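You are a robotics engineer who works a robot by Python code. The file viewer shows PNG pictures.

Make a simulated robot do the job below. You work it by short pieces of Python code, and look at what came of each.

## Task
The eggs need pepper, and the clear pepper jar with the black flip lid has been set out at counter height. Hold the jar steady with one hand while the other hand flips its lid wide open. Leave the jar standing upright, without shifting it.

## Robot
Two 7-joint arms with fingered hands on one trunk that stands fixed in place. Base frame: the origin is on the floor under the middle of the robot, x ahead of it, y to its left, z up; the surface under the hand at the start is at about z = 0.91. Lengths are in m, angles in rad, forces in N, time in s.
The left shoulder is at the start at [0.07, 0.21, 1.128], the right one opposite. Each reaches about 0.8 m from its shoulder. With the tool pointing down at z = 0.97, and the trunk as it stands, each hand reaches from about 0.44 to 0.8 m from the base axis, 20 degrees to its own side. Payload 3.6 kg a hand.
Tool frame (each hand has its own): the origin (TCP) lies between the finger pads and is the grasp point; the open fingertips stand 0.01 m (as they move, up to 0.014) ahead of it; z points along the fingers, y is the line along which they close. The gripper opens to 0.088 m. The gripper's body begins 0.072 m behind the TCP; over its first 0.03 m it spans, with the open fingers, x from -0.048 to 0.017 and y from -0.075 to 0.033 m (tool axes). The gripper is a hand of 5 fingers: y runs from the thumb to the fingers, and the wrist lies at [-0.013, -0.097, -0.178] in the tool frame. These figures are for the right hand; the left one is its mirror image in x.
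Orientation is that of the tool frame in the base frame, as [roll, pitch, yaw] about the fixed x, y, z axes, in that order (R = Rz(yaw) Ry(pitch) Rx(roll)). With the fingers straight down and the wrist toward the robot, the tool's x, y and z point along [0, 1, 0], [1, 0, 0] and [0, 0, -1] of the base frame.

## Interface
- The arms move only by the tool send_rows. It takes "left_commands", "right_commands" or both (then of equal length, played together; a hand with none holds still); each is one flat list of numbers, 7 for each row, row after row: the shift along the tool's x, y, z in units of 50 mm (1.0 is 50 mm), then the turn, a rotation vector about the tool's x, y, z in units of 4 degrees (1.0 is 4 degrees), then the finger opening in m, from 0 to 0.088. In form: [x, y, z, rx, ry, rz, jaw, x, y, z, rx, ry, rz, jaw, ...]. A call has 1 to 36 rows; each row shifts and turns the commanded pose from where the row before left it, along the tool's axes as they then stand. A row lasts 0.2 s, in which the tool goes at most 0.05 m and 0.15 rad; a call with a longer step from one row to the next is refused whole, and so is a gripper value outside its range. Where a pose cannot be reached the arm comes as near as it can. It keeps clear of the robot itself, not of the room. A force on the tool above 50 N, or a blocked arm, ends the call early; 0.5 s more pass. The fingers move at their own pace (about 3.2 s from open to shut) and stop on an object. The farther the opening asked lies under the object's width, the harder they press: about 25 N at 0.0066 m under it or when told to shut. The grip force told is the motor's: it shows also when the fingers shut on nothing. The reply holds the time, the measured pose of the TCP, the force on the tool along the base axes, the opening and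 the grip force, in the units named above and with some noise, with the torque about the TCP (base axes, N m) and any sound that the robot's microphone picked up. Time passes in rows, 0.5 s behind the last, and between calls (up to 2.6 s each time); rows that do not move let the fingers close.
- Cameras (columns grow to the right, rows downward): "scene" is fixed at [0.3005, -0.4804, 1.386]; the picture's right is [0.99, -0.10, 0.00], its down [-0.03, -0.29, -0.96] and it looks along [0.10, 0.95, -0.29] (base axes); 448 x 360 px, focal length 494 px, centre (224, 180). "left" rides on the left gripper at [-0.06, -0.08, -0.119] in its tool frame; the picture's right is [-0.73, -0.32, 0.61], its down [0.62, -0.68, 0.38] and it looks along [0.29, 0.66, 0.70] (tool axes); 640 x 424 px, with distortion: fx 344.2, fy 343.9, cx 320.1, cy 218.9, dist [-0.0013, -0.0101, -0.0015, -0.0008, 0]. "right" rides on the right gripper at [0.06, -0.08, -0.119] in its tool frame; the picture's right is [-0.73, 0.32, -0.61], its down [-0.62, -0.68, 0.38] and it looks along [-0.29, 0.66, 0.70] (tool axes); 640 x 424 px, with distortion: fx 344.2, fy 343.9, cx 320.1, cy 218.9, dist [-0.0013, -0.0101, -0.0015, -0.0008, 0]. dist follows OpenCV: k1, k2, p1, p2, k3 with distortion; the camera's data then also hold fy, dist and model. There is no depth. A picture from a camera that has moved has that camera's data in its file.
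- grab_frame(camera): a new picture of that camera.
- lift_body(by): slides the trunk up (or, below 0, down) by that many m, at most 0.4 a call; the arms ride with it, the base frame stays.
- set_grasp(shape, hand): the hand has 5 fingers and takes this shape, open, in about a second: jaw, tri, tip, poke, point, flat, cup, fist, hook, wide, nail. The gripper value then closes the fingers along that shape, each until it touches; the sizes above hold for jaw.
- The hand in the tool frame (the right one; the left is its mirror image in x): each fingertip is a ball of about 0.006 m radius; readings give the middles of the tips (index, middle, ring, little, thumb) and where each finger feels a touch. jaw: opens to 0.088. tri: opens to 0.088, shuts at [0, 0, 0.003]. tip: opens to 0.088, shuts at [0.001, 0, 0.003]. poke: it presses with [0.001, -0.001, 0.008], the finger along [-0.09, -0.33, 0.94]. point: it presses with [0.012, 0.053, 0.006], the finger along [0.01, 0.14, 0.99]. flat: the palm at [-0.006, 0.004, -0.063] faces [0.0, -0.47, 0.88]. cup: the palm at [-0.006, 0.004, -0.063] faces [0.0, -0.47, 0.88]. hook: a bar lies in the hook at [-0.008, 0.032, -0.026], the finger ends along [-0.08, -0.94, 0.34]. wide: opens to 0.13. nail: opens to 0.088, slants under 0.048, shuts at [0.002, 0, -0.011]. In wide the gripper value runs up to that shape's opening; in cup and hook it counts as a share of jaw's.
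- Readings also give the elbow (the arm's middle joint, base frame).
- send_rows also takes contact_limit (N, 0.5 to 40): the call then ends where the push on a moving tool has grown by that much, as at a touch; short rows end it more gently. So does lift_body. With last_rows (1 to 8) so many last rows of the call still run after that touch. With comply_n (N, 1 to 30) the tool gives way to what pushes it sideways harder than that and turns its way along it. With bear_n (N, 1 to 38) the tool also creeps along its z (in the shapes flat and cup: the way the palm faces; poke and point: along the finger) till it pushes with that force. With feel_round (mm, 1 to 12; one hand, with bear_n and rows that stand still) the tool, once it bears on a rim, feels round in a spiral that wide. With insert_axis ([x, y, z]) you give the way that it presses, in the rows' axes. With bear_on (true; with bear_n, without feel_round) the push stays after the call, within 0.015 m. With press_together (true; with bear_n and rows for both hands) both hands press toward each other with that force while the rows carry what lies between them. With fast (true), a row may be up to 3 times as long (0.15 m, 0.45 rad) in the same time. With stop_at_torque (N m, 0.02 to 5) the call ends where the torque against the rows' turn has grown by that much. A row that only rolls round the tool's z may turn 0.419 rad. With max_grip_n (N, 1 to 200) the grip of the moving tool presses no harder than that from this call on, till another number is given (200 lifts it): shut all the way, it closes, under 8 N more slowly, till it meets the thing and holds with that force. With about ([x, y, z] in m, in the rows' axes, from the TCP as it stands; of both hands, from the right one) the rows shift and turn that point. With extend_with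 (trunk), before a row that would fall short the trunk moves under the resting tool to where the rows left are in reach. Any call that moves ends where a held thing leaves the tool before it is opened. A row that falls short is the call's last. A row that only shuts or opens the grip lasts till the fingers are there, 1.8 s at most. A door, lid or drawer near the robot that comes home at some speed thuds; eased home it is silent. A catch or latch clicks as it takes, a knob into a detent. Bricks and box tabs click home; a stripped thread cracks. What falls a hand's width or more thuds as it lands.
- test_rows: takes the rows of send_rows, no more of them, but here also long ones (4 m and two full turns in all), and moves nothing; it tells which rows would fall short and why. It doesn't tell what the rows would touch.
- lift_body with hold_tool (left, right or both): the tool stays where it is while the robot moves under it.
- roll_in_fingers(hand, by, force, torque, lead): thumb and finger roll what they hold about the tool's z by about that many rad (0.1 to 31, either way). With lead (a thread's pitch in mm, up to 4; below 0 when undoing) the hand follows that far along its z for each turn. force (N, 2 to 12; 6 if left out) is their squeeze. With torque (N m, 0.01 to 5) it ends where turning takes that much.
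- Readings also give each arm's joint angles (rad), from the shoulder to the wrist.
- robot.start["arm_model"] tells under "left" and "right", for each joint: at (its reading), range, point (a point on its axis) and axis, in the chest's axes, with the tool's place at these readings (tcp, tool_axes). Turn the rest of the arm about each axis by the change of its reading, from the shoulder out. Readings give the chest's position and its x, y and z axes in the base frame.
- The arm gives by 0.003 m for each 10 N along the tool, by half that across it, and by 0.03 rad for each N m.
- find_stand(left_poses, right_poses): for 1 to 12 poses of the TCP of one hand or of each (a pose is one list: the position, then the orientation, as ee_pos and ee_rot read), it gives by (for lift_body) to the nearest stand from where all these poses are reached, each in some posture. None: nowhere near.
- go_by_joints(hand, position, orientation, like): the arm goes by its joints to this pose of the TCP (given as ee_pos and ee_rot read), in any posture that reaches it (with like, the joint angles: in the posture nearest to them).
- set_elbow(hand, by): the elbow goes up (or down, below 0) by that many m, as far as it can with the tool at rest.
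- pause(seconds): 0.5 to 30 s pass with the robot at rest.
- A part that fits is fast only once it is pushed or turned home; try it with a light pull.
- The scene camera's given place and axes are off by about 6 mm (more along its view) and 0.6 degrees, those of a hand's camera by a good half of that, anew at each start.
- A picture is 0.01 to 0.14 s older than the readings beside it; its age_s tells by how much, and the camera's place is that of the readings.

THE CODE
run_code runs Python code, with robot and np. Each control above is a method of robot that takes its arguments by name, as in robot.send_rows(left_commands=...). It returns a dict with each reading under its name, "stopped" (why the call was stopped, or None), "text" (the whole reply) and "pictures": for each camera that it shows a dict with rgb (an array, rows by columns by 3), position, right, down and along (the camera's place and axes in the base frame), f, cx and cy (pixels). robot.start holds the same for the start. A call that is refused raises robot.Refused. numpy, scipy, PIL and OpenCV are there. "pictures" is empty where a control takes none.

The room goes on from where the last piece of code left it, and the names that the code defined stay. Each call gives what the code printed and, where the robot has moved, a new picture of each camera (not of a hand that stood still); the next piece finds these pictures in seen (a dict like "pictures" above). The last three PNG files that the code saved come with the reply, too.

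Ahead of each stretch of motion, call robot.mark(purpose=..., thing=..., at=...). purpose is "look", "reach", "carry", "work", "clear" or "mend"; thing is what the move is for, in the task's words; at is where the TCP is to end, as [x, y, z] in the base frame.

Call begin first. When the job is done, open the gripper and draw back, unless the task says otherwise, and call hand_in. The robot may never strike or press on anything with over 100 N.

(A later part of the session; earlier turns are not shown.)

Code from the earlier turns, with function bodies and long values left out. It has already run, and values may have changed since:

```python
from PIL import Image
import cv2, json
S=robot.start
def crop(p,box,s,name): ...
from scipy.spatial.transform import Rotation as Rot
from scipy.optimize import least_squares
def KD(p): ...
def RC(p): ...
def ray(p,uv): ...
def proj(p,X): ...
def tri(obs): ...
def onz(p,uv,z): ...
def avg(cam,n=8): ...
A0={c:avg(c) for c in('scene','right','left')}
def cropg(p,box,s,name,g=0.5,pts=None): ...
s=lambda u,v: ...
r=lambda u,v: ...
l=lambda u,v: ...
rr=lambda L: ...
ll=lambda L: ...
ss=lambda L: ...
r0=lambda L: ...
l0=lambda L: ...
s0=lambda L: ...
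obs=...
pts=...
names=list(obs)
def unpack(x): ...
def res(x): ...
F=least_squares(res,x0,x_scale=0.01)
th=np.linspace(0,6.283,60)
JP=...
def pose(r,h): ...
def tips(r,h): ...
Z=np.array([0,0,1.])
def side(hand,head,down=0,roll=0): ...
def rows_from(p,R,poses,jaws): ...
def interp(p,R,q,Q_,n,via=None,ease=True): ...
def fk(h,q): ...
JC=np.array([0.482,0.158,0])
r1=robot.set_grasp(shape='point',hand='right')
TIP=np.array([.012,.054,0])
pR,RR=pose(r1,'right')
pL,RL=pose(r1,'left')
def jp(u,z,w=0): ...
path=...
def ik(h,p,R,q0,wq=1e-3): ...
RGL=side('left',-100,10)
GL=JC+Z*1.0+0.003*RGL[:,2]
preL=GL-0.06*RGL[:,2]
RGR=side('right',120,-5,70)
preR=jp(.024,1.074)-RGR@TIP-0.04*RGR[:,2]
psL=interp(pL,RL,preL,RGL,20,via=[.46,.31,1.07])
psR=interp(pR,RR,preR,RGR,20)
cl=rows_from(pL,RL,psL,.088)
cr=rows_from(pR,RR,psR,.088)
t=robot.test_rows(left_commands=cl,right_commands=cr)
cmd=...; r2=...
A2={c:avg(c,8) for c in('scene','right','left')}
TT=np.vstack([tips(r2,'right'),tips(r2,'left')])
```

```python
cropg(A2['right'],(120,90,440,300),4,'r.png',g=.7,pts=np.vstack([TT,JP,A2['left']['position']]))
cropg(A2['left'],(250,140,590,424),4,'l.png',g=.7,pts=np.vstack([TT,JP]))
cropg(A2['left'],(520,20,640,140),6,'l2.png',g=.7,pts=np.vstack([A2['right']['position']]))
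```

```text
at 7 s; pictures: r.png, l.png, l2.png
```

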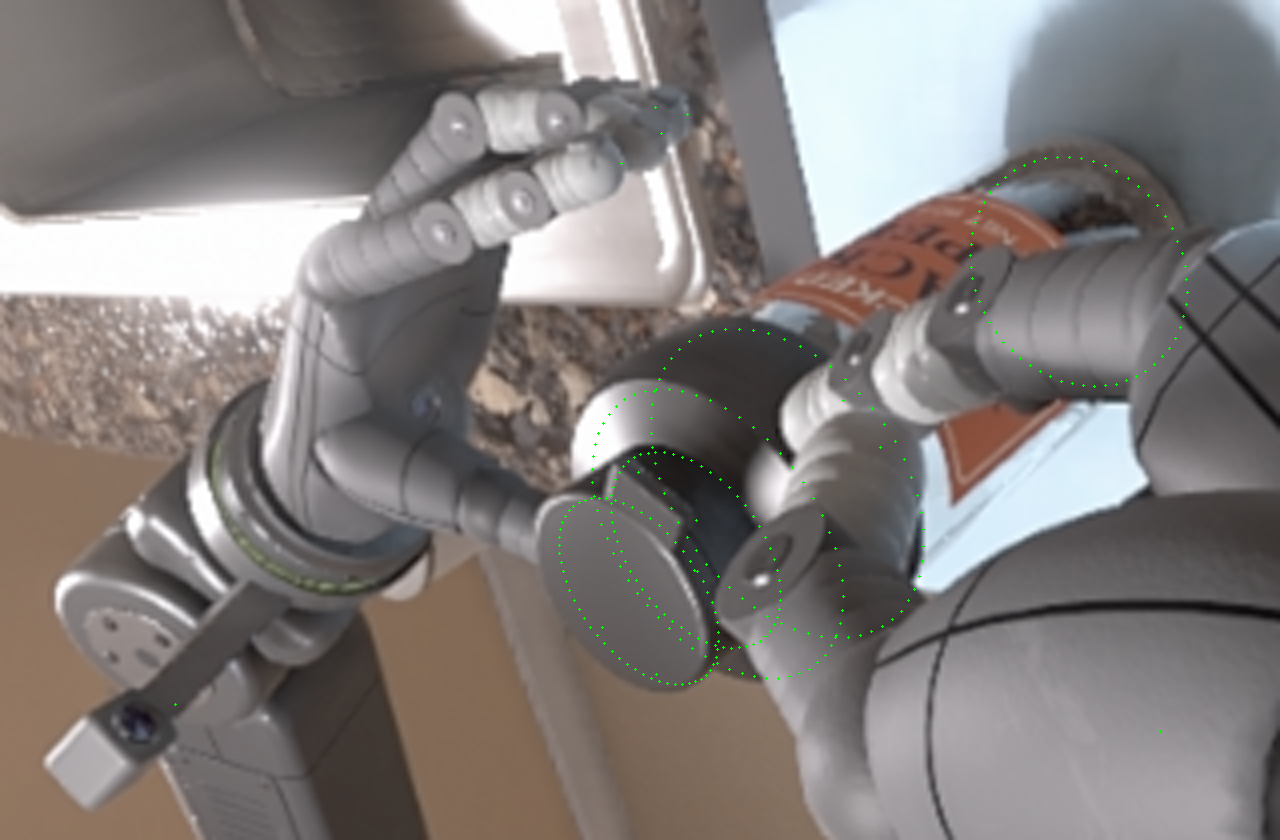

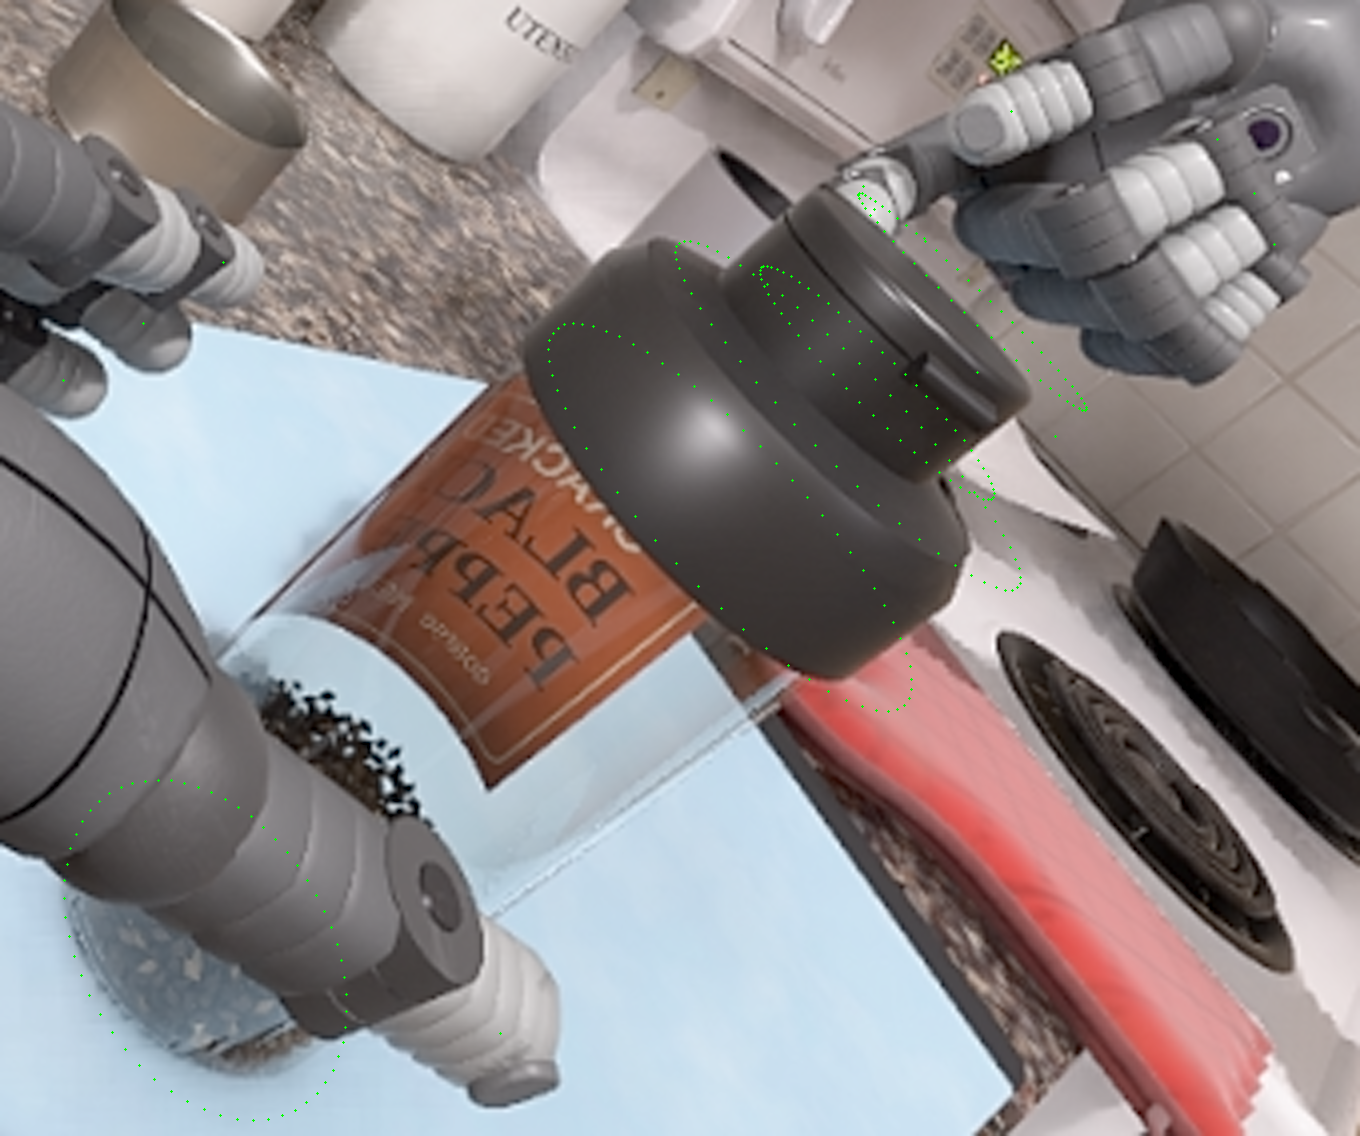

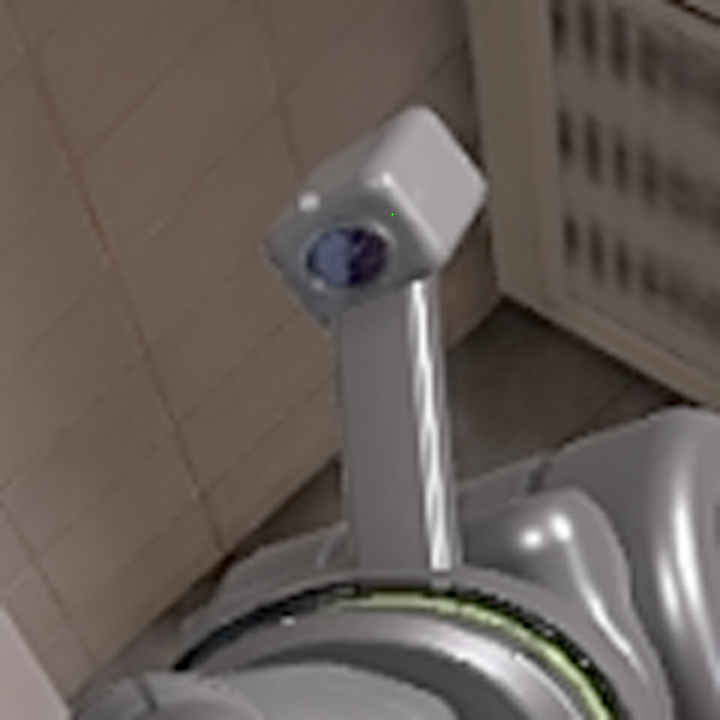

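```python
cv=lambda x0,y0,s:(lambda L:[(x0+u/s,y0+v/s) for u,v in L])
r2a=cv(240,160,10);l2a=cv(370,165,7);s2a=cv(255,230,10);r2b=cv(120,90,4);l2b=cv(250,140,4)
views={'r0':('right',A0['right']),'l0':('left',A0['left']),'s0':('scene',A0['scene']),'r2':('right',A2['right']),'l2':('left',A2['left'])}
OB={n:{c[0]+'0':L for c,L in d.items()} for n,d in obs.items()}
PT={n:{c[0]+'0':L for c,L in d.items()} for n,d in pts.items()}
OB['top']['r2']=r2a([(143,620),(175,555),(240,540),(330,570),(420,640),(500,745),(555,850),(565,940),(530,1003),(460,1027),(360,1000),(270,935),(195,830),(150,720)])
OB['top']['l2']=l2a([(598,152),(680,207),(780,290),(880,395),(955,495),(640,230),(715,330),(800,415),(900,487)])
OB['neck']['r2']=r2a([(385,422),(440,413),(520,435),(600,490),(670,580)])
OB['neck']['l2']=l2a([(423,322),(460,400),(540,490),(640,585),(720,650),(765,668)])
OB['sh']['r2']=r2a([(230,470),(240,370),(290,290),(390,250),(490,260),(580,305)])
OB['sh']['l2']=l2a([(300,247),(310,310),(390,430),(500,560),(620,680),(740,770),(830,808),(857,780)])
OB['col']['r2']=r2a([(560,105),(650,92),(740,108),(820,150),(870,190)])
OB['col']['l2']=l2a([(78,440),(100,530),(180,670),(290,795),(400,900),(520,980),(610,1013)])
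OB['bot']['r2']=r2b([(1020,150),(1070,140),(1130,160),(1180,215)])
OB['bot']['l2']=l2b([(72,930),(115,1015),(185,1060),(260,1072)])
PT['tabL']['r2']=r2a([(335,462)]);PT['tabR']['r2']=r2a([(510,600)])
PT['hL']['l2']=l2a([(765,470)]);PT['hR']['l2']=l2a([(900,570)])
tL=tips(r2,'left');tR=tips(r2,'right');tR0=tips(S,'right');tL0=tips(S,'left')
rq=cv(230,130,4);lq=cv(190,130,4)
KN=[('l2',tR[0],l2a([(680,190)])[0],.001),('r2',tL[0],r2b([(590,170)])[0],.0015),('s0',tL[4],s2a([(128,435)])[0],.002),
    ('r2',tR[0],r2a([(850,340)])[0],.0015),('l2',tL[0],l2b([(222,266)])[0],.0015),('l2',tL[1],l2b([(150,332)])[0],.0015),
    ('r0',tR0[1],rq([(483,388)])[0],.0015),('s0',tips(r1,'right')[0],(190+880/6,40+853/6),.0015)]
FP={'corner':{'r0':(512/6,85+35/6),'l0':(383.5,130)},'corner2':{'r0':rq([(218,467)])[0],'l2':l2b([(1013,1087)])[0]}}
FP.pop('corner2');FP.pop('corner')
CI={'right':0,'left':1,'scene':2}
def corr(p,e,e2=np.zeros(6)):
    p=dict(p);R=RC(p).T;u_,_,vt=np.linalg.svd(R);R=u_@vt
    p['position']=p['position']+R@(e[:3]+e2[:3]);R=R@Rot.from_rotvec(e[3:]+e2[3:]).as_matrix()
    p['right'],p['down'],p['along']=R.T;return p
def unpack(x):
    C=x[:2];ang=x[2];rz={n:x[3+2*i:5+2*i] for i,n in enumerate(names)}
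    tl,tw,tz,hl,hw,hz=x[13:19]
    cams={v:corr(p,x[19+6*CI[c]:25+6*CI[c]],x[37+6*i:43+6*i]) for i,(v,(c,p)) in enumerate(views.items())}
    u=np.array([np.cos(ang),np.sin(ang),0]);w=np.array([-u[1],u[0],0]);c3=np.r_[C,0]
    Q={'tabL':c3+u*tl+w*tw+Z*tz,'tabR':c3+u*tl-w*tw+Z*tz,'hL':c3-u*hl+w*hw+Z*hz,'hR':c3-u*hl-w*hw+Z*hz}
    return C,rz,cams,Q
thf=np.linspace(0,2*np.pi,181)
def polyd(Pp,uv):
    a=Pp[:-1];d=Pp[1:]-a;t=np.clip(((uv-a)*d).sum(1)/(d*d).sum(1),0,1);e=uv-(a+t[:,None]*d);n=np.linalg.norm(e,axis=1);i=n.argmin()
    return n[i]*np.sign(d[i,0]*e[i,1]-d[i,1]*e[i,0])
def res(x):
    C,rz,cams,Q=unpack(x);o=[]
    for n in names:
        X=np.c_[C[0]+rz[n][0]*np.cos(thf),C[1]+rz[n][0]*np.sin(thf),rz[n][1]+0*thf]
        for c,L in OB[n].items():
            Pp=proj(cams[c],X);o+=[polyd(Pp,np.array(uv))/0.7 for uv in L]
    for n in PT:
        for c,L in PT[n].items(): o+=list((proj(cams[c],Q[n])[0]-L[0])/1.)
    for v,X,uv,sg in KN:
        o+=list((proj(cams[v],X)[0]-uv)*np.linalg.norm(X-cams[v]['position'])/cams[v]['f']/sg)
    for i,(a,b) in enumerate(((.003,.006),(.003,.006),(.006,.01))):
        e=x[19+6*i:25+6*i];o+=list(e[:3]/a)+list(e[3:]/b)
    for i in range(len(views)):
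        e=x[37+6*i:43+6*i];o+=list(e[:3]/.0005)+list(e[3:]/.0015)
    return np.array(o)
F2=least_squares(res,np.r_[F.x[:19],np.zeros(18+6*len(views))],x_scale=0.01,loss='soft_l1',f_scale=1.5)
C,rz,cams,Q=unpack(F2.x);print(C,np.degrees(F2.x[2]),rz,F2.x[13:19],'\n',F2.x[19:].reshape(-1,6),np.std(F2.fun))
print(np.sqrt(np.diag(np.linalg.inv(F2.jac.T@F2.jac)))[:19])
for v,X,uv,sg in KN:print(v,(proj(cams[v],X)[0]-uv)*np.linalg.norm(X-cams[v]['position'])/cams[v]['f'])
JP=np.vstack([np.c_[C[0]+r_*np.cos(th),C[1]+r_*np.sin(th),z_+0*th] for r_,z_ in rz.values()]+[np.array(list(Q.values()))])
cropg(cams['r2'],(120,90,440,300),4,'r.png',g=.7,pts=np.vstack([TT,JP,A2['left']['position']]))
cropg(cams['l2'],(250,140,590,424),4,'l.png',g=.7,pts=np.vstack([TT,JP]))
cropg(cams['s0'],(265,235,350,360),8,'s.png',pts=JP)
```

```text
[0.4877 0.1559] -35.449938651728466 {'top': array([0.0176, 1.0746]), 'neck': array([0.0183, 1.0587]), 'sh': array([0.0282, 1.0557]), 'col': array([0.0309, 1.0352]), 'bot': array([0.0281, 0.9208])} [0.0238 0.0065 1.0742 0.0191 0.0066 1.0705] 
 [[ 0.0021 -0.0027  0.0095  0.0017  0.0013  0.003 ]
 [-0.0001 -0.0014 -0.0063 -0.0052 -0.0022 -0.0027]
 [ 0.0016 -0.0009 -0.0008 -0.0005 -0.0039 -0.0019]
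 [-0.0001  0.0002  0.0001 -0.0004 -0.0008 -0.0003]
 [-0.     -0.0001 -0.0003  0.0004  0.0001  0.0001]
 [ 0.     -0.     -0.     -0.     -0.0001 -0.    ]
 [ 0.0002 -0.0003  0.0001  0.0005  0.0009  0.0005]
 [ 0.      0.0001  0.0001 -0.0007 -0.0002 -0.0003]] 0.6755996909584958
[0.0006 0.0006 0.0113 0.0001 0.0005 0.0002 0.0005 0.0002 0.0005 0.0003 0.0006 0.0004 0.0012 0.0004 0.0003 0.0007 0.0003 0.0003 0.0006]
l2 [-0.0009  0.001 ]
r2 [0.0016 0.0001]
s0 [-0.0013  0.0021]
r2 [0.0005 0.0006]
l2 [ 0.001 -0.   ]
l2 [ 0.0003 -0.0012]
r0 [ 0.0019 -0.0006]
s0 [0.0006 0.0008]
at 7 s; pictures: r.png, l.png, s.png
```

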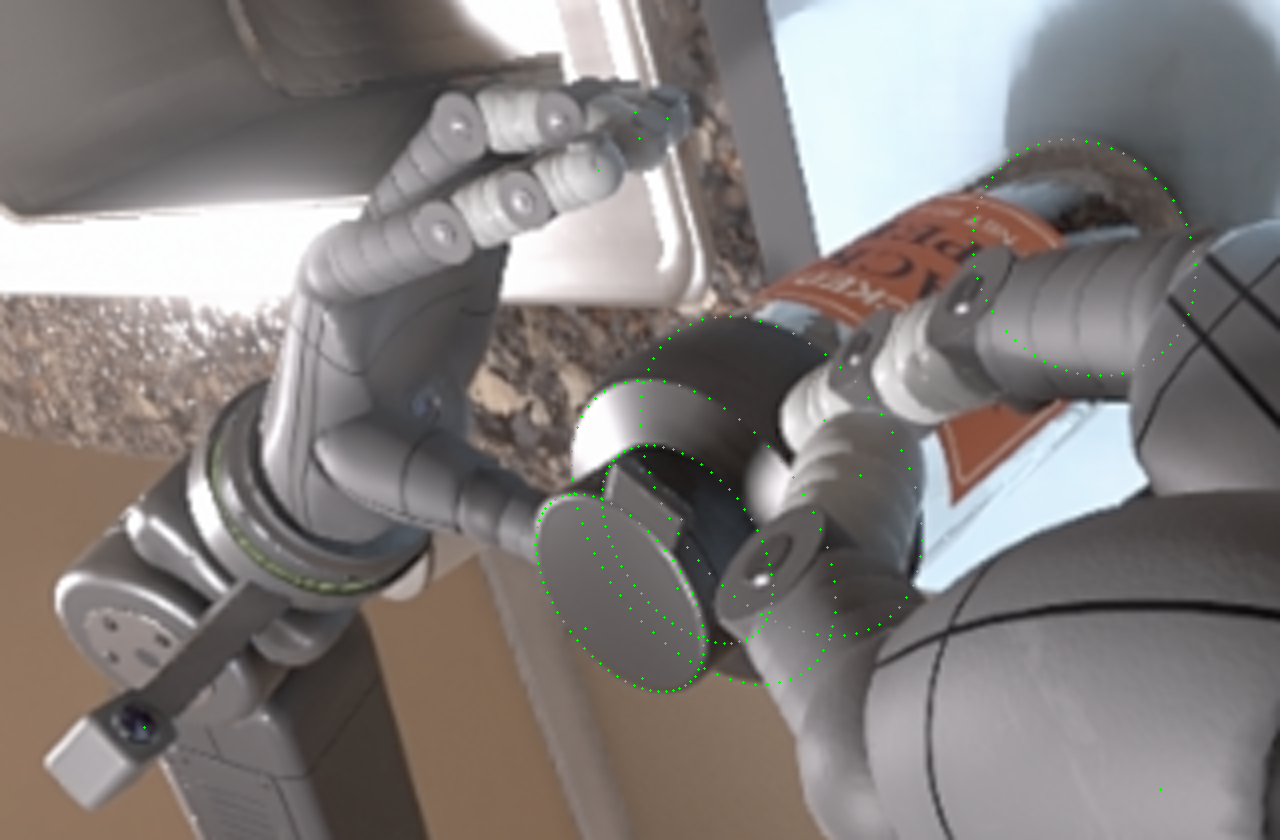

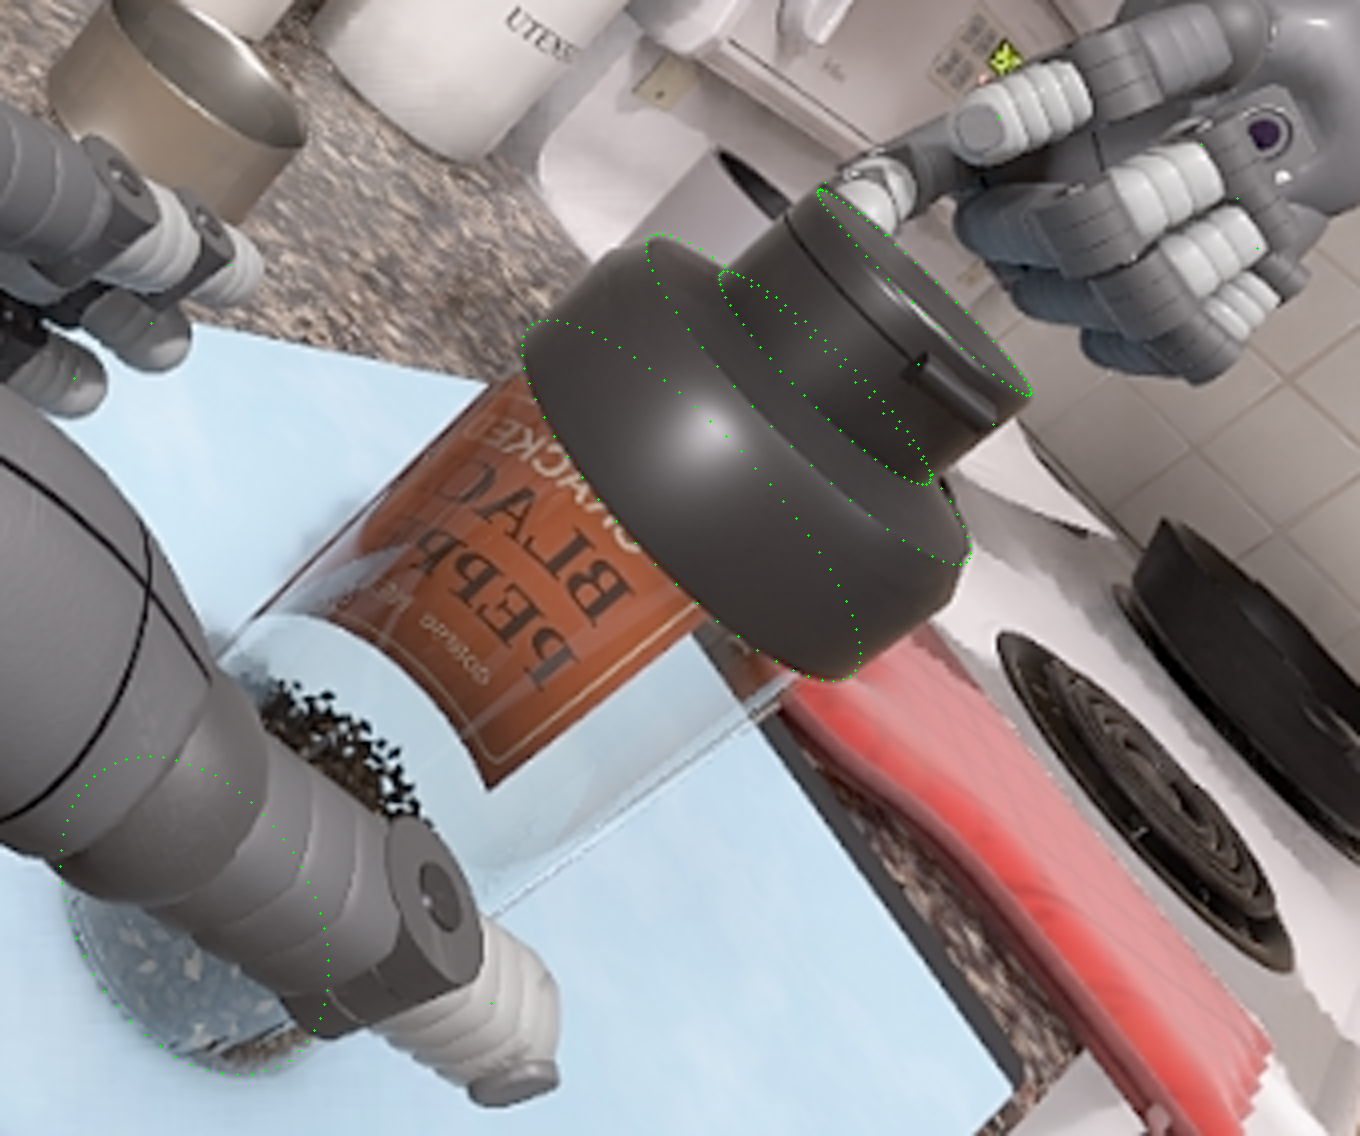

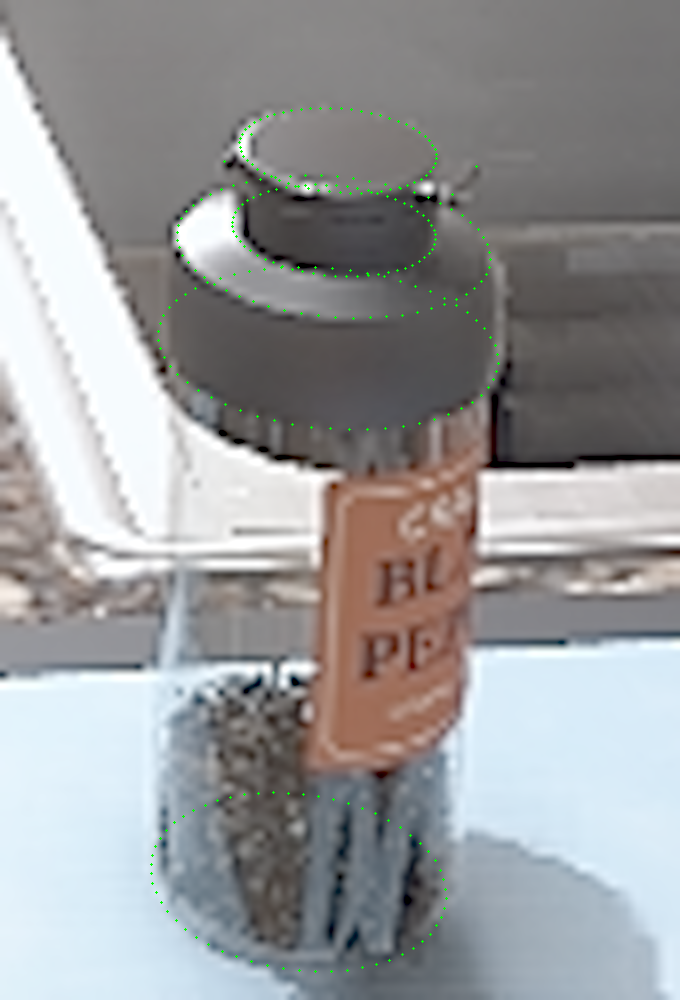

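```python
JC=np.r_[C,0];JC0=JC.copy();ang=F2.x[2];U=np.array([np.cos(ang),np.sin(ang),0]);W=np.array([-U[1],U[0],0])
CE={c:F2.x[19+6*i:25+6*i] for c,i in CI.items()}
def brief(r):
    print('stopped',r['stopped'],r['clock'])
    for h in('left','right'):
        print(h,r[h+'_ee_pos'],'F',r[h+'_force'],'T',r[h+'_ft_torque'],'w',r[h+'_gripper_width'],'g',r[h+'_grasp_force'])
    for ln in r['text'].split('\n'):
        if any(k in ln for k in('touch','sound','mean','click','heard','short')):print(ln)
GL=JC+Z*1.0+0.001*RGL[:,2]
p0=cmd['left'][0]+np.array([0,-.001,0.0005])
ps=interp(p0,RGL,GL,RGL,7)
robot.mark(purpose='reach',thing="pepper jar",at=[float(v) for v in GL])
r3=robot.send_rows(left_commands=rows_from(p0,RGL,ps,[.088,.088,.088,.084,.080,.076,.072]));cmd['left']=(GL,RGL)
print(r3['text']);print(GL);tl=tips(r3,'left');print(tl,np.linalg.norm(tl[:,:2]-C,axis=1))
```

```text
clock: 8.8
left_ee_pos: [0.4867, 0.1543, 1.0012]
left_ee_rot: [3.125, 1.397, 1.384]
left_force: [-0.1, -0.8, 0.4]
left_ft_torque: [-0.01, 0.0, 0.01]
left_gripper_width: 0.0743
left_grasp_force: 14.1
left_shape: jaw
left_fingertips: [[-0.0053, 0.0393, 0.0054], [0.0093, 0.0409, 0.0042], [0.0239, 0.0422, 0.0001], [0.0361, 0.0433, -0.0127], [-0.0012, -0.039, 0.0025]]
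left_joint angles: [0.442, 1.096, -0.524, 1.932, 2.286, -0.585, 0.328]
left_elbow: [0.1589, 0.4774, 0.9993]
right_ee_pos: [0.4957, 0.0911, 1.1157]
right_ee_rot: [-1.48, -0.348, 0.494]
right_force: [-0.7, -0.5, -0.5]
right_ft_torque: [-0.01, 0.01, 0.05]
right_gripper_width: 0.0806
right_grasp_force: 0.1
right_shape: point
right_fingertips: [[0.0122, 0.0523, 0.0001], [-0.0079, -0.0059, -0.0479], [-0.0205, -0.0085, -0.0526], [-0.0316, -0.0089, -0.0566], [0.0149, 0.0255, -0.0222]]
right_joint angles: [1.632, 0.44, -1.463, 1.407, 2.473, -1.073, 1.679]
right_elbow: [0.357, -0.3139, 1.1479]
left joints allow a turn about the tool's z of: [1.396, -1.92]
trunk travel left (down, up): [-0.663, 0.277]
chest position: [0.0037, -0.0, 1.1262]
chest axes: [[1.0, 0.0, -0.0029], [0.0, 1.0, -0.001], [0.0029, 0.001, 1.0]]
[0.4876 0.1549 0.9998]
[[0.5244 0.1415 1.0056]
 [0.5266 0.1449 0.9914]
 [0.529  0.1511 0.9778]
 [0.5326 0.1654 0.968 ]
 [0.4478 0.1583 1.0018]] [0.0393 0.0404 0.0416 0.0459 0.04  ]
at 9 s; pictures: scene, left
```

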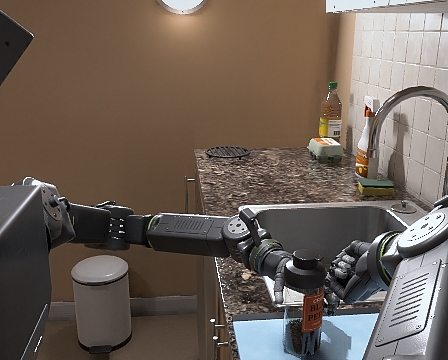

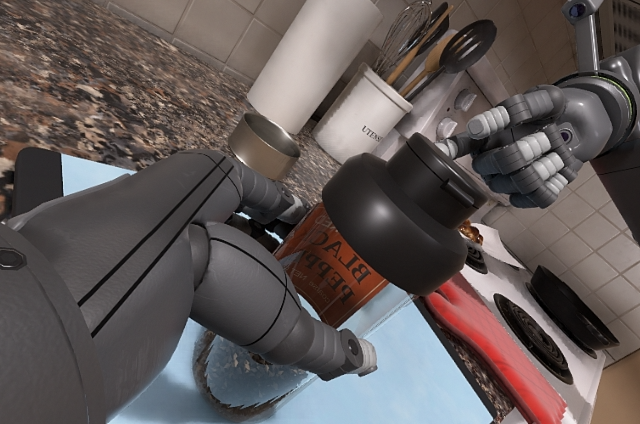

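```python
def look(r,n=4,extra=None):
    A={c:corr(avg(c,n),CE[c]) for c in('scene','right','left')}
    X=np.vstack([tips(r,'right'),tips(r,'left'),JP]+([extra] if extra is not None else []))
    cropg(A['scene'],(250,205,375,360),7,'s.png',g=.6,pts=X)
    cropg(A['right'],(190,70,440,300),4,'r.png',g=.6,pts=X)
    cropg(A['left'],(250,0,640,400),3,'l.png',g=.6,pts=X)
    return A
A3=look(r3)
```

```text
at 10 s; pictures: s.png, r.png, l.png
```

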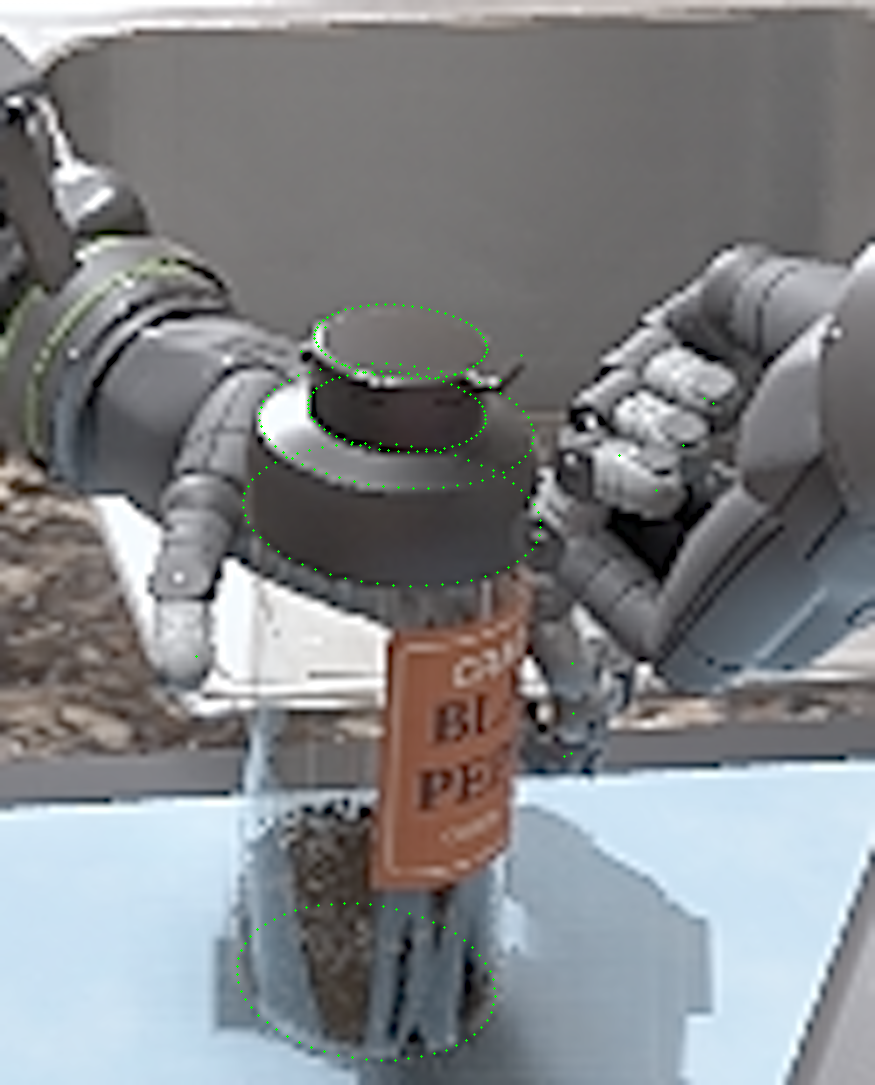

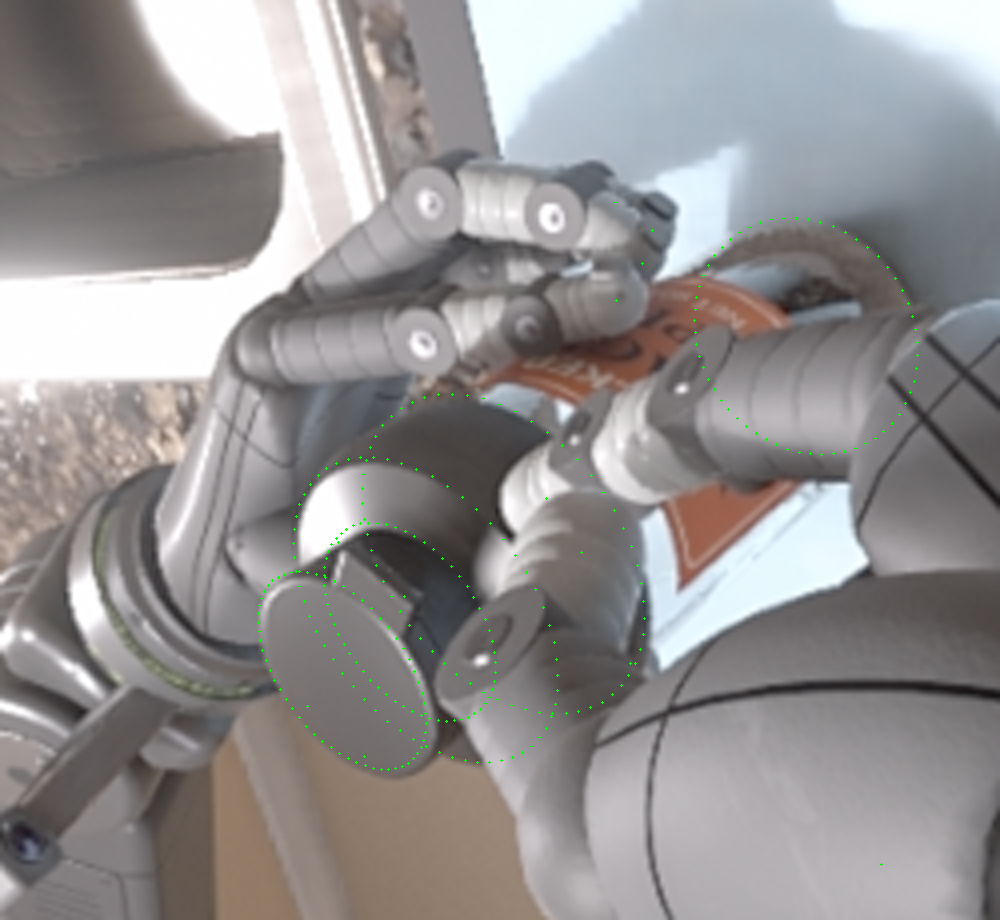

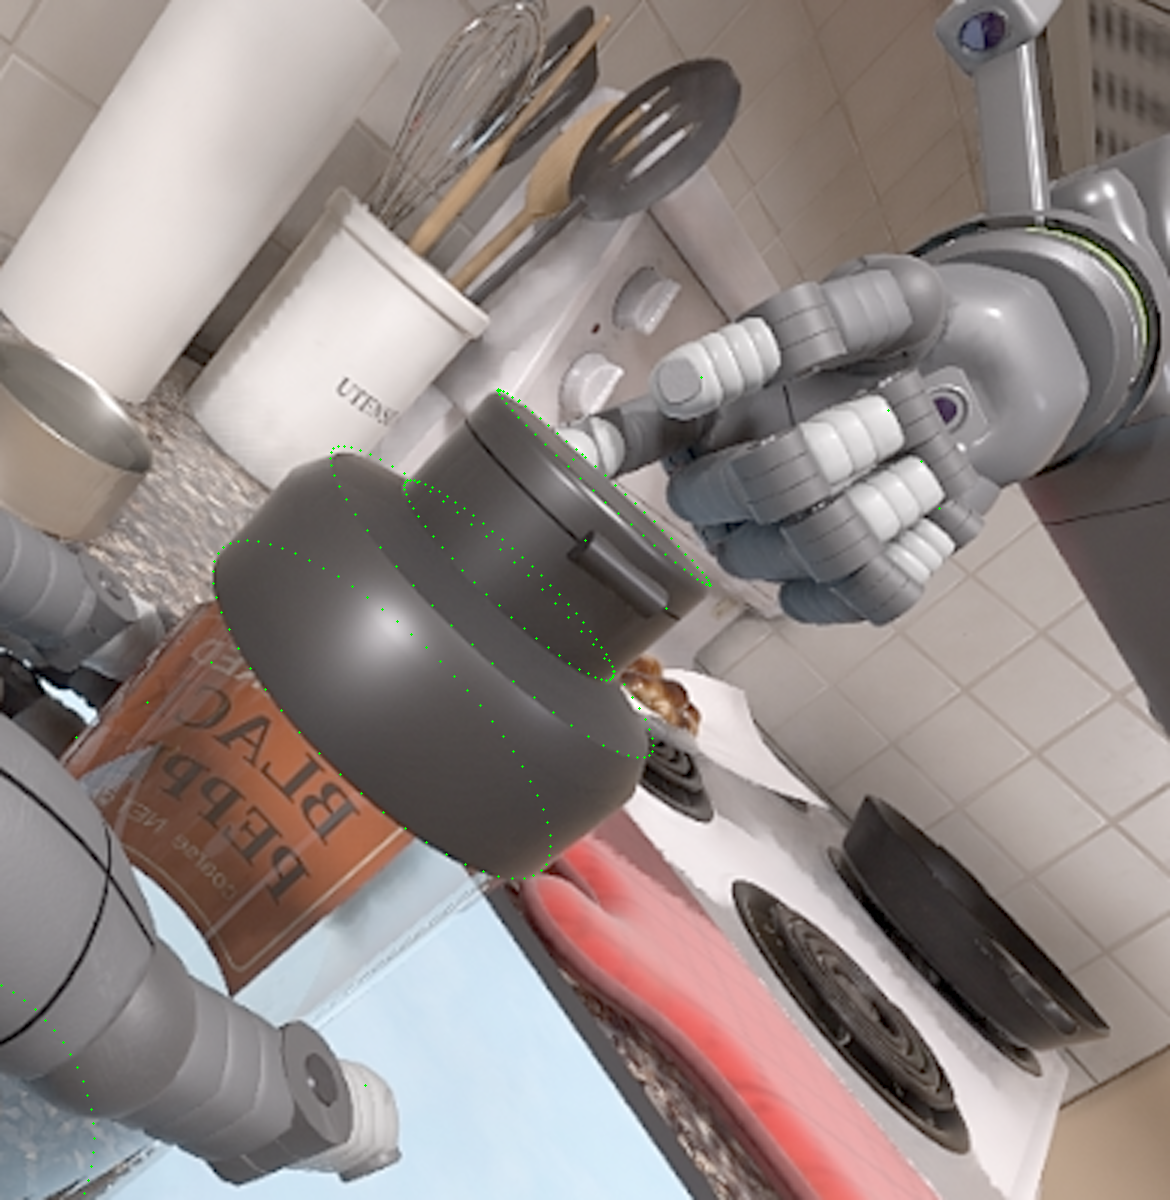

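```python
t=robot.test_rows(left_commands=[0,0,0,0,0,0,.072],right_commands=[0,0,0,0,0,0,.088]);print(t['text'],t.keys())
cropg(A3['scene'],(262,270,352,330),14,'s.png',g=.8)
d=np.abs(A3['scene']['rgbf']-A2['scene']['rgbf']).mean(2)[235:360,262:352]
Image.fromarray(cv2.resize((d*4).clip(0,255).astype(np.uint8),None,fx=7,fy=7,interpolation=cv2.INTER_NEAREST)).save('d.png')
```

```text
every row is in reach
left fingertips at the last pose, as now bent (base frame): [[0.524, 0.143, 1.004], [0.528, 0.145, 0.99], [0.529, 0.152, 0.977], [0.529, 0.166, 0.968], [0.445, 0.159, 0.999]]
right fingertips at the last pose, as now bent (base frame): [[0.519, 0.109, 1.071], [0.511, 0.044, 1.115], [0.503, 0.033, 1.112], [0.496, 0.026, 1.11], [0.526, 0.084, 1.096]] dict_keys(['stopped', 'text', 'every row is in reach', 'left fingertips at the last pose, as now bent (base frame)', 'right fingertips at the last pose, as now bent (base frame)', 'pictures'])
at 10 s; pictures: scene, s.png, d.png
```

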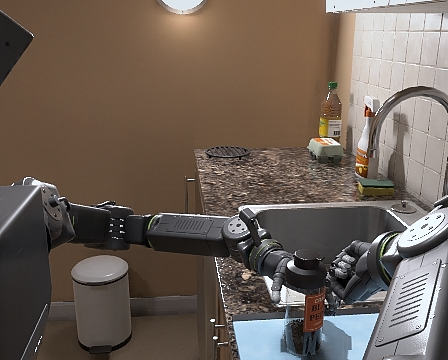

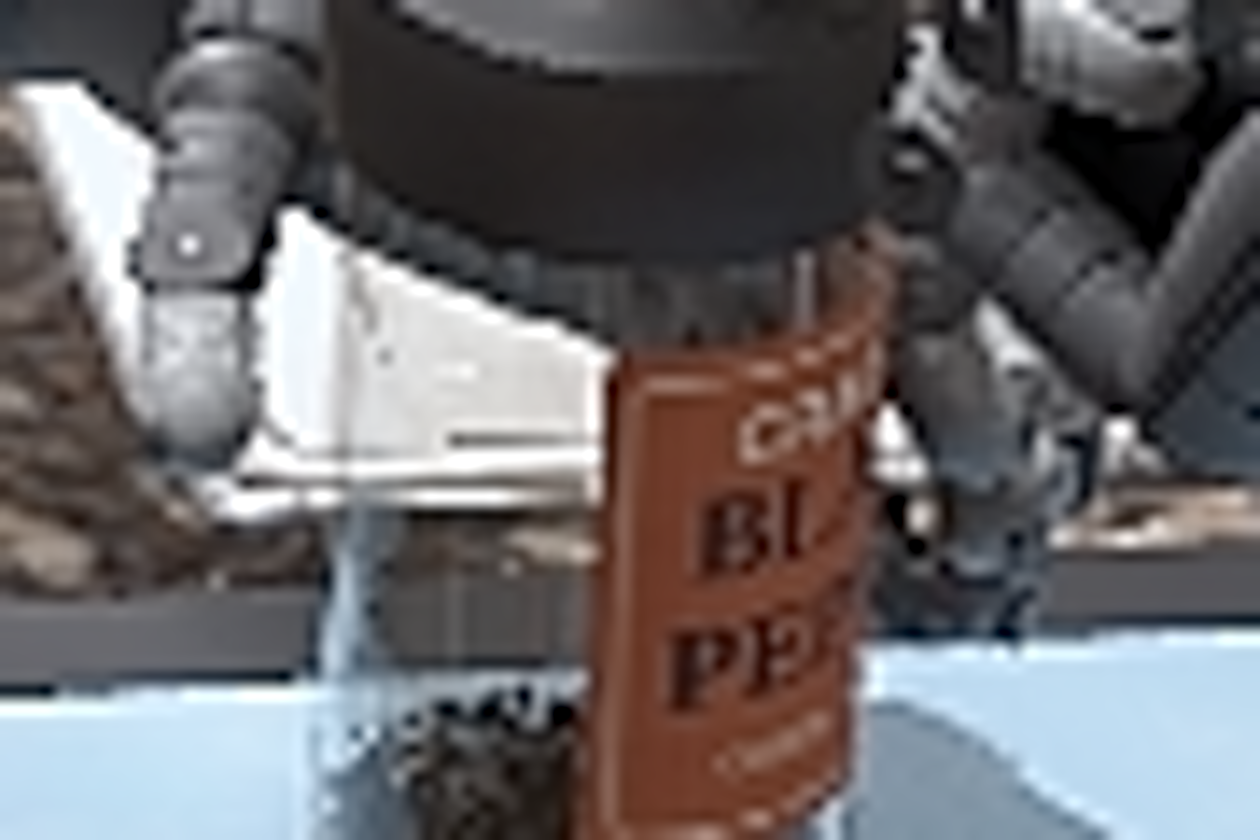

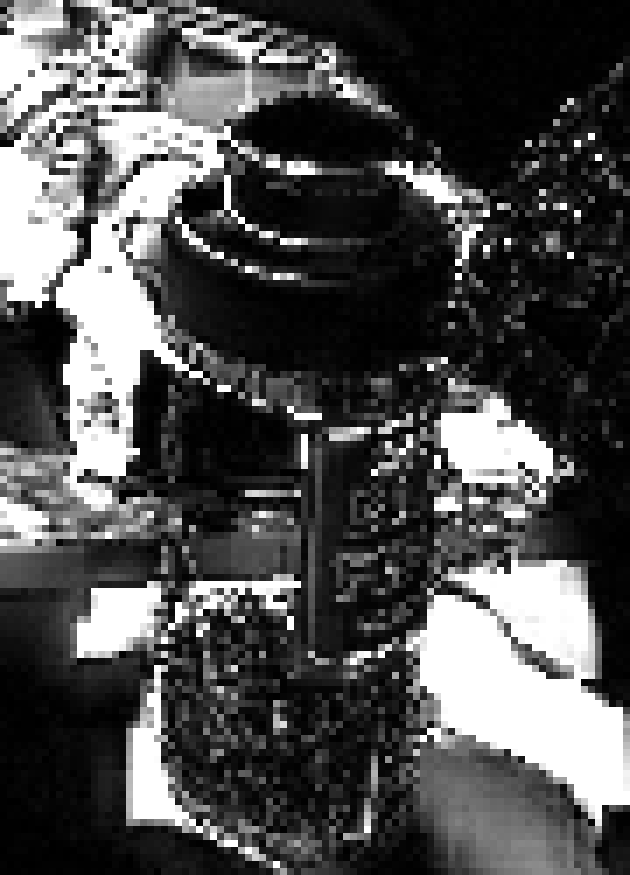

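```python
def shift(a,b,box):
    f=lambda p:cv2.GaussianBlur(p['rgbf'].mean(2).astype(np.float32),(0,0),.7)
    A_,B_=f(a),f(b);m=np.array([[1,0,box[0]],[0,1,box[1]]],np.float32)
    cc,m=cv2.findTransformECC(A_[box[1]:box[3],box[0]:box[2]],B_,m,cv2.MOTION_TRANSLATION,(3,200,1e-6),None,1)
    return np.round(m[:,2]-box[:2],2),round(cc,3)
print('scene label',shift(A2['scene'],A3['scene'],(303,296,321,330)),'cap',shift(A2['scene'],A3['scene'],(289,262,318,280)),'sink',shift(A2['scene'],A3['scene'],(355,178,400,200)))
print('right lid',shift(A2['right'],A3['right'],(268,186,298,240)),'base',shift(A2['right'],A3['right'],(378,123,412,145)),'bg',shift(A2['right'],A3['right'],(265,10,300,70)))
tl=np.array(t['left fingertips at the last pose, as now bent (base frame)']);print((tl-(JC+Z))@RGL)
cropg(A3['right'],(260,95,380,195),9,'r.png',g=.7)
cropg(A3['left'],(210,150,340,280),8,'l.png',g=.5)
```

```text
scene label (array([-0.22,  0.46]), 0.961) cap (array([-0.45,  0.48]), 0.998) sink (array([-0., -0.]), 1.0)
right lid (array([2.02, 1.07]), 0.998) base (array([0.78, 0.66]), 0.94) bg (array([-0.06, -0.06]), 0.999)
[[-0.005   0.0379  0.0056]
 [ 0.0092  0.0415  0.0054]
 [ 0.0232  0.0413  0.0007]
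 [ 0.0345  0.0389 -0.0113]
 [ 0.0002 -0.0426  0.0045]]
at 10 s; pictures: r.png, l.png
```

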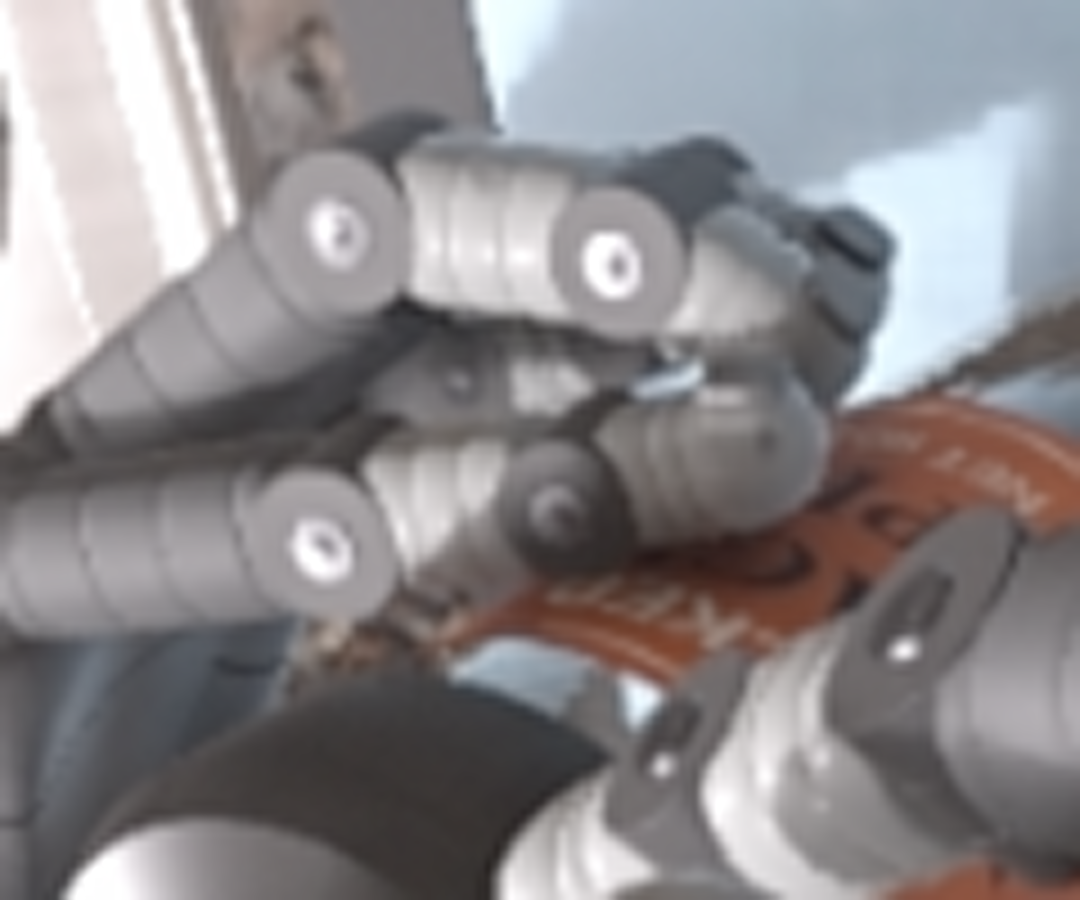

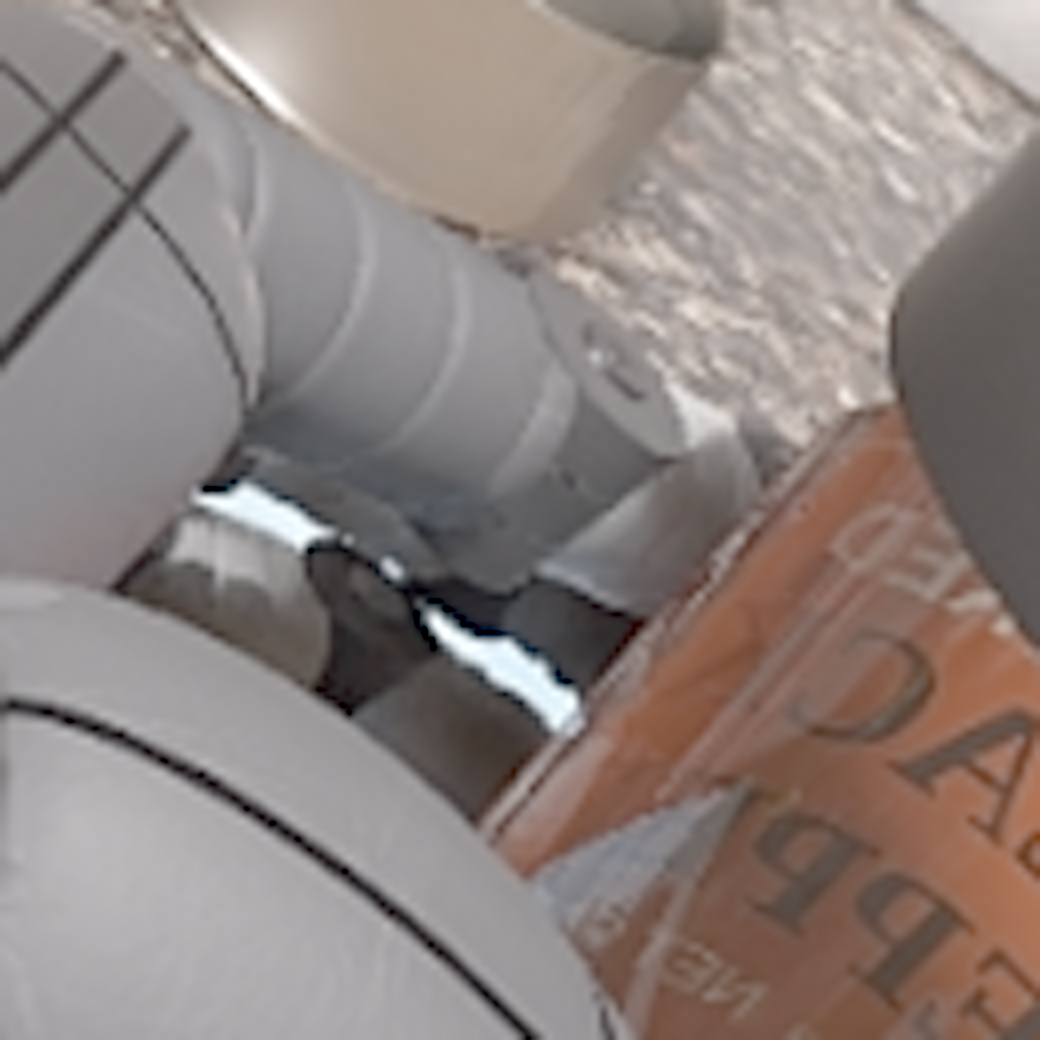

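```python
GL2=GL+0.003*RGL[:,1]
robot.mark(purpose='reach',thing="pepper jar",at=[float(v) for v in GL2])
jw=[.072,.069,.066,.063,.060,.057,.054,.050,.050,.050]
r4=robot.send_rows(left_commands=rows_from(GL,RGL,[(GL+0.002*RGL[:,1],RGL)]+[(GL2,RGL)]*9,jw),max_grip_n=20);cmd['left']=(GL2,RGL)
print(r4['text']);tl=tips(r4,'left');print((tl-(JC+Z))@RGL)
A4=look(r4)
for A in (A4,):
    print('scene label',shift(A2['scene'],A['scene'],(303,296,321,330)),'cap',shift(A2['scene'],A['scene'],(289,262,318,280)))
    print('right lid',shift(A2['right'],A['right'],(268,186,298,240)))
```

```text
clock: 14.1
left_ee_pos: [0.4897, 0.1539, 1.0008]
left_ee_rot: [3.125, 1.395, 1.384]
left_force: [-0.1, 0.7, 0.8]
left_mean force: [-0.08, 0.04, 0.33]
left_ft_torque: [0.01, -0.03, -0.06]
left_gripper_width: 0.0538
left_grasp_force: 15.0
left_shape: jaw
left_fingertips: [[-0.0053, 0.0372, 0.0046], [0.0082, 0.0366, 0.0031], [0.0225, 0.0361, -0.0006], [0.0352, 0.0356, -0.0097], [-0.0013, -0.0284, 0.002]]
left_touch: [[-0.0046, 0.0328, 0.0041], [0.0094, 0.0335, 0.0032], [0.0229, 0.0319, -0.0004], -, [-0.0008, -0.0239, 0.0016]]
left_joint angles: [0.452, 1.091, -0.529, 1.925, 2.279, -0.586, 0.333]
left_elbow: [0.1618, 0.4758, 0.9965]
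right_ee_pos: [0.4956, 0.091, 1.1157]
right_ee_rot: [-1.48, -0.348, 0.494]
right_force: [0.2, 0.8, 0.2]
right_mean force: [0.01, -0.06, -0.13]
right_ft_torque: [0.03, -0.03, 0.02]
right_gripper_width: 0.0806
right_grasp_force: 0.1
right_shape: point
right_fingertips: [[0.0122, 0.0523, 0.0001], [-0.0079, -0.0059, -0.0479], [-0.0205, -0.0085, -0.0526], [-0.0316, -0.0089, -0.0566], [0.0149, 0.0255, -0.0222]]
right_joint angles: [1.632, 0.44, -1.463, 1.407, 2.473, -1.073, 1.679]
right_elbow: [0.357, -0.3139, 1.1479]
left joints allow a turn about the tool's z of: [1.396, -1.92]
trunk travel left (down, up): [-0.663, 0.277]
chest position: [0.0035, -0.0001, 1.1262]
chest axes: [[1.0, 0.0, -0.0028], [0.0, 1.0, -0.0009], [0.0028, 0.0009, 1.0]]
[[-0.0064  0.0395  0.0059]
 [ 0.0071  0.0389  0.0044]
 [ 0.0214  0.0384  0.0007]
 [ 0.034   0.0379 -0.0085]
 [-0.0023 -0.0261  0.0036]]
scene label (array([4.44, 0.21]), 0.941) cap (array([ 5.32, -0.55]), 0.995)
right lid (array([ -1.64, -10.66]), 0.98)
at 14 s; pictures: scene, left, s.png, r.png, l.png
```

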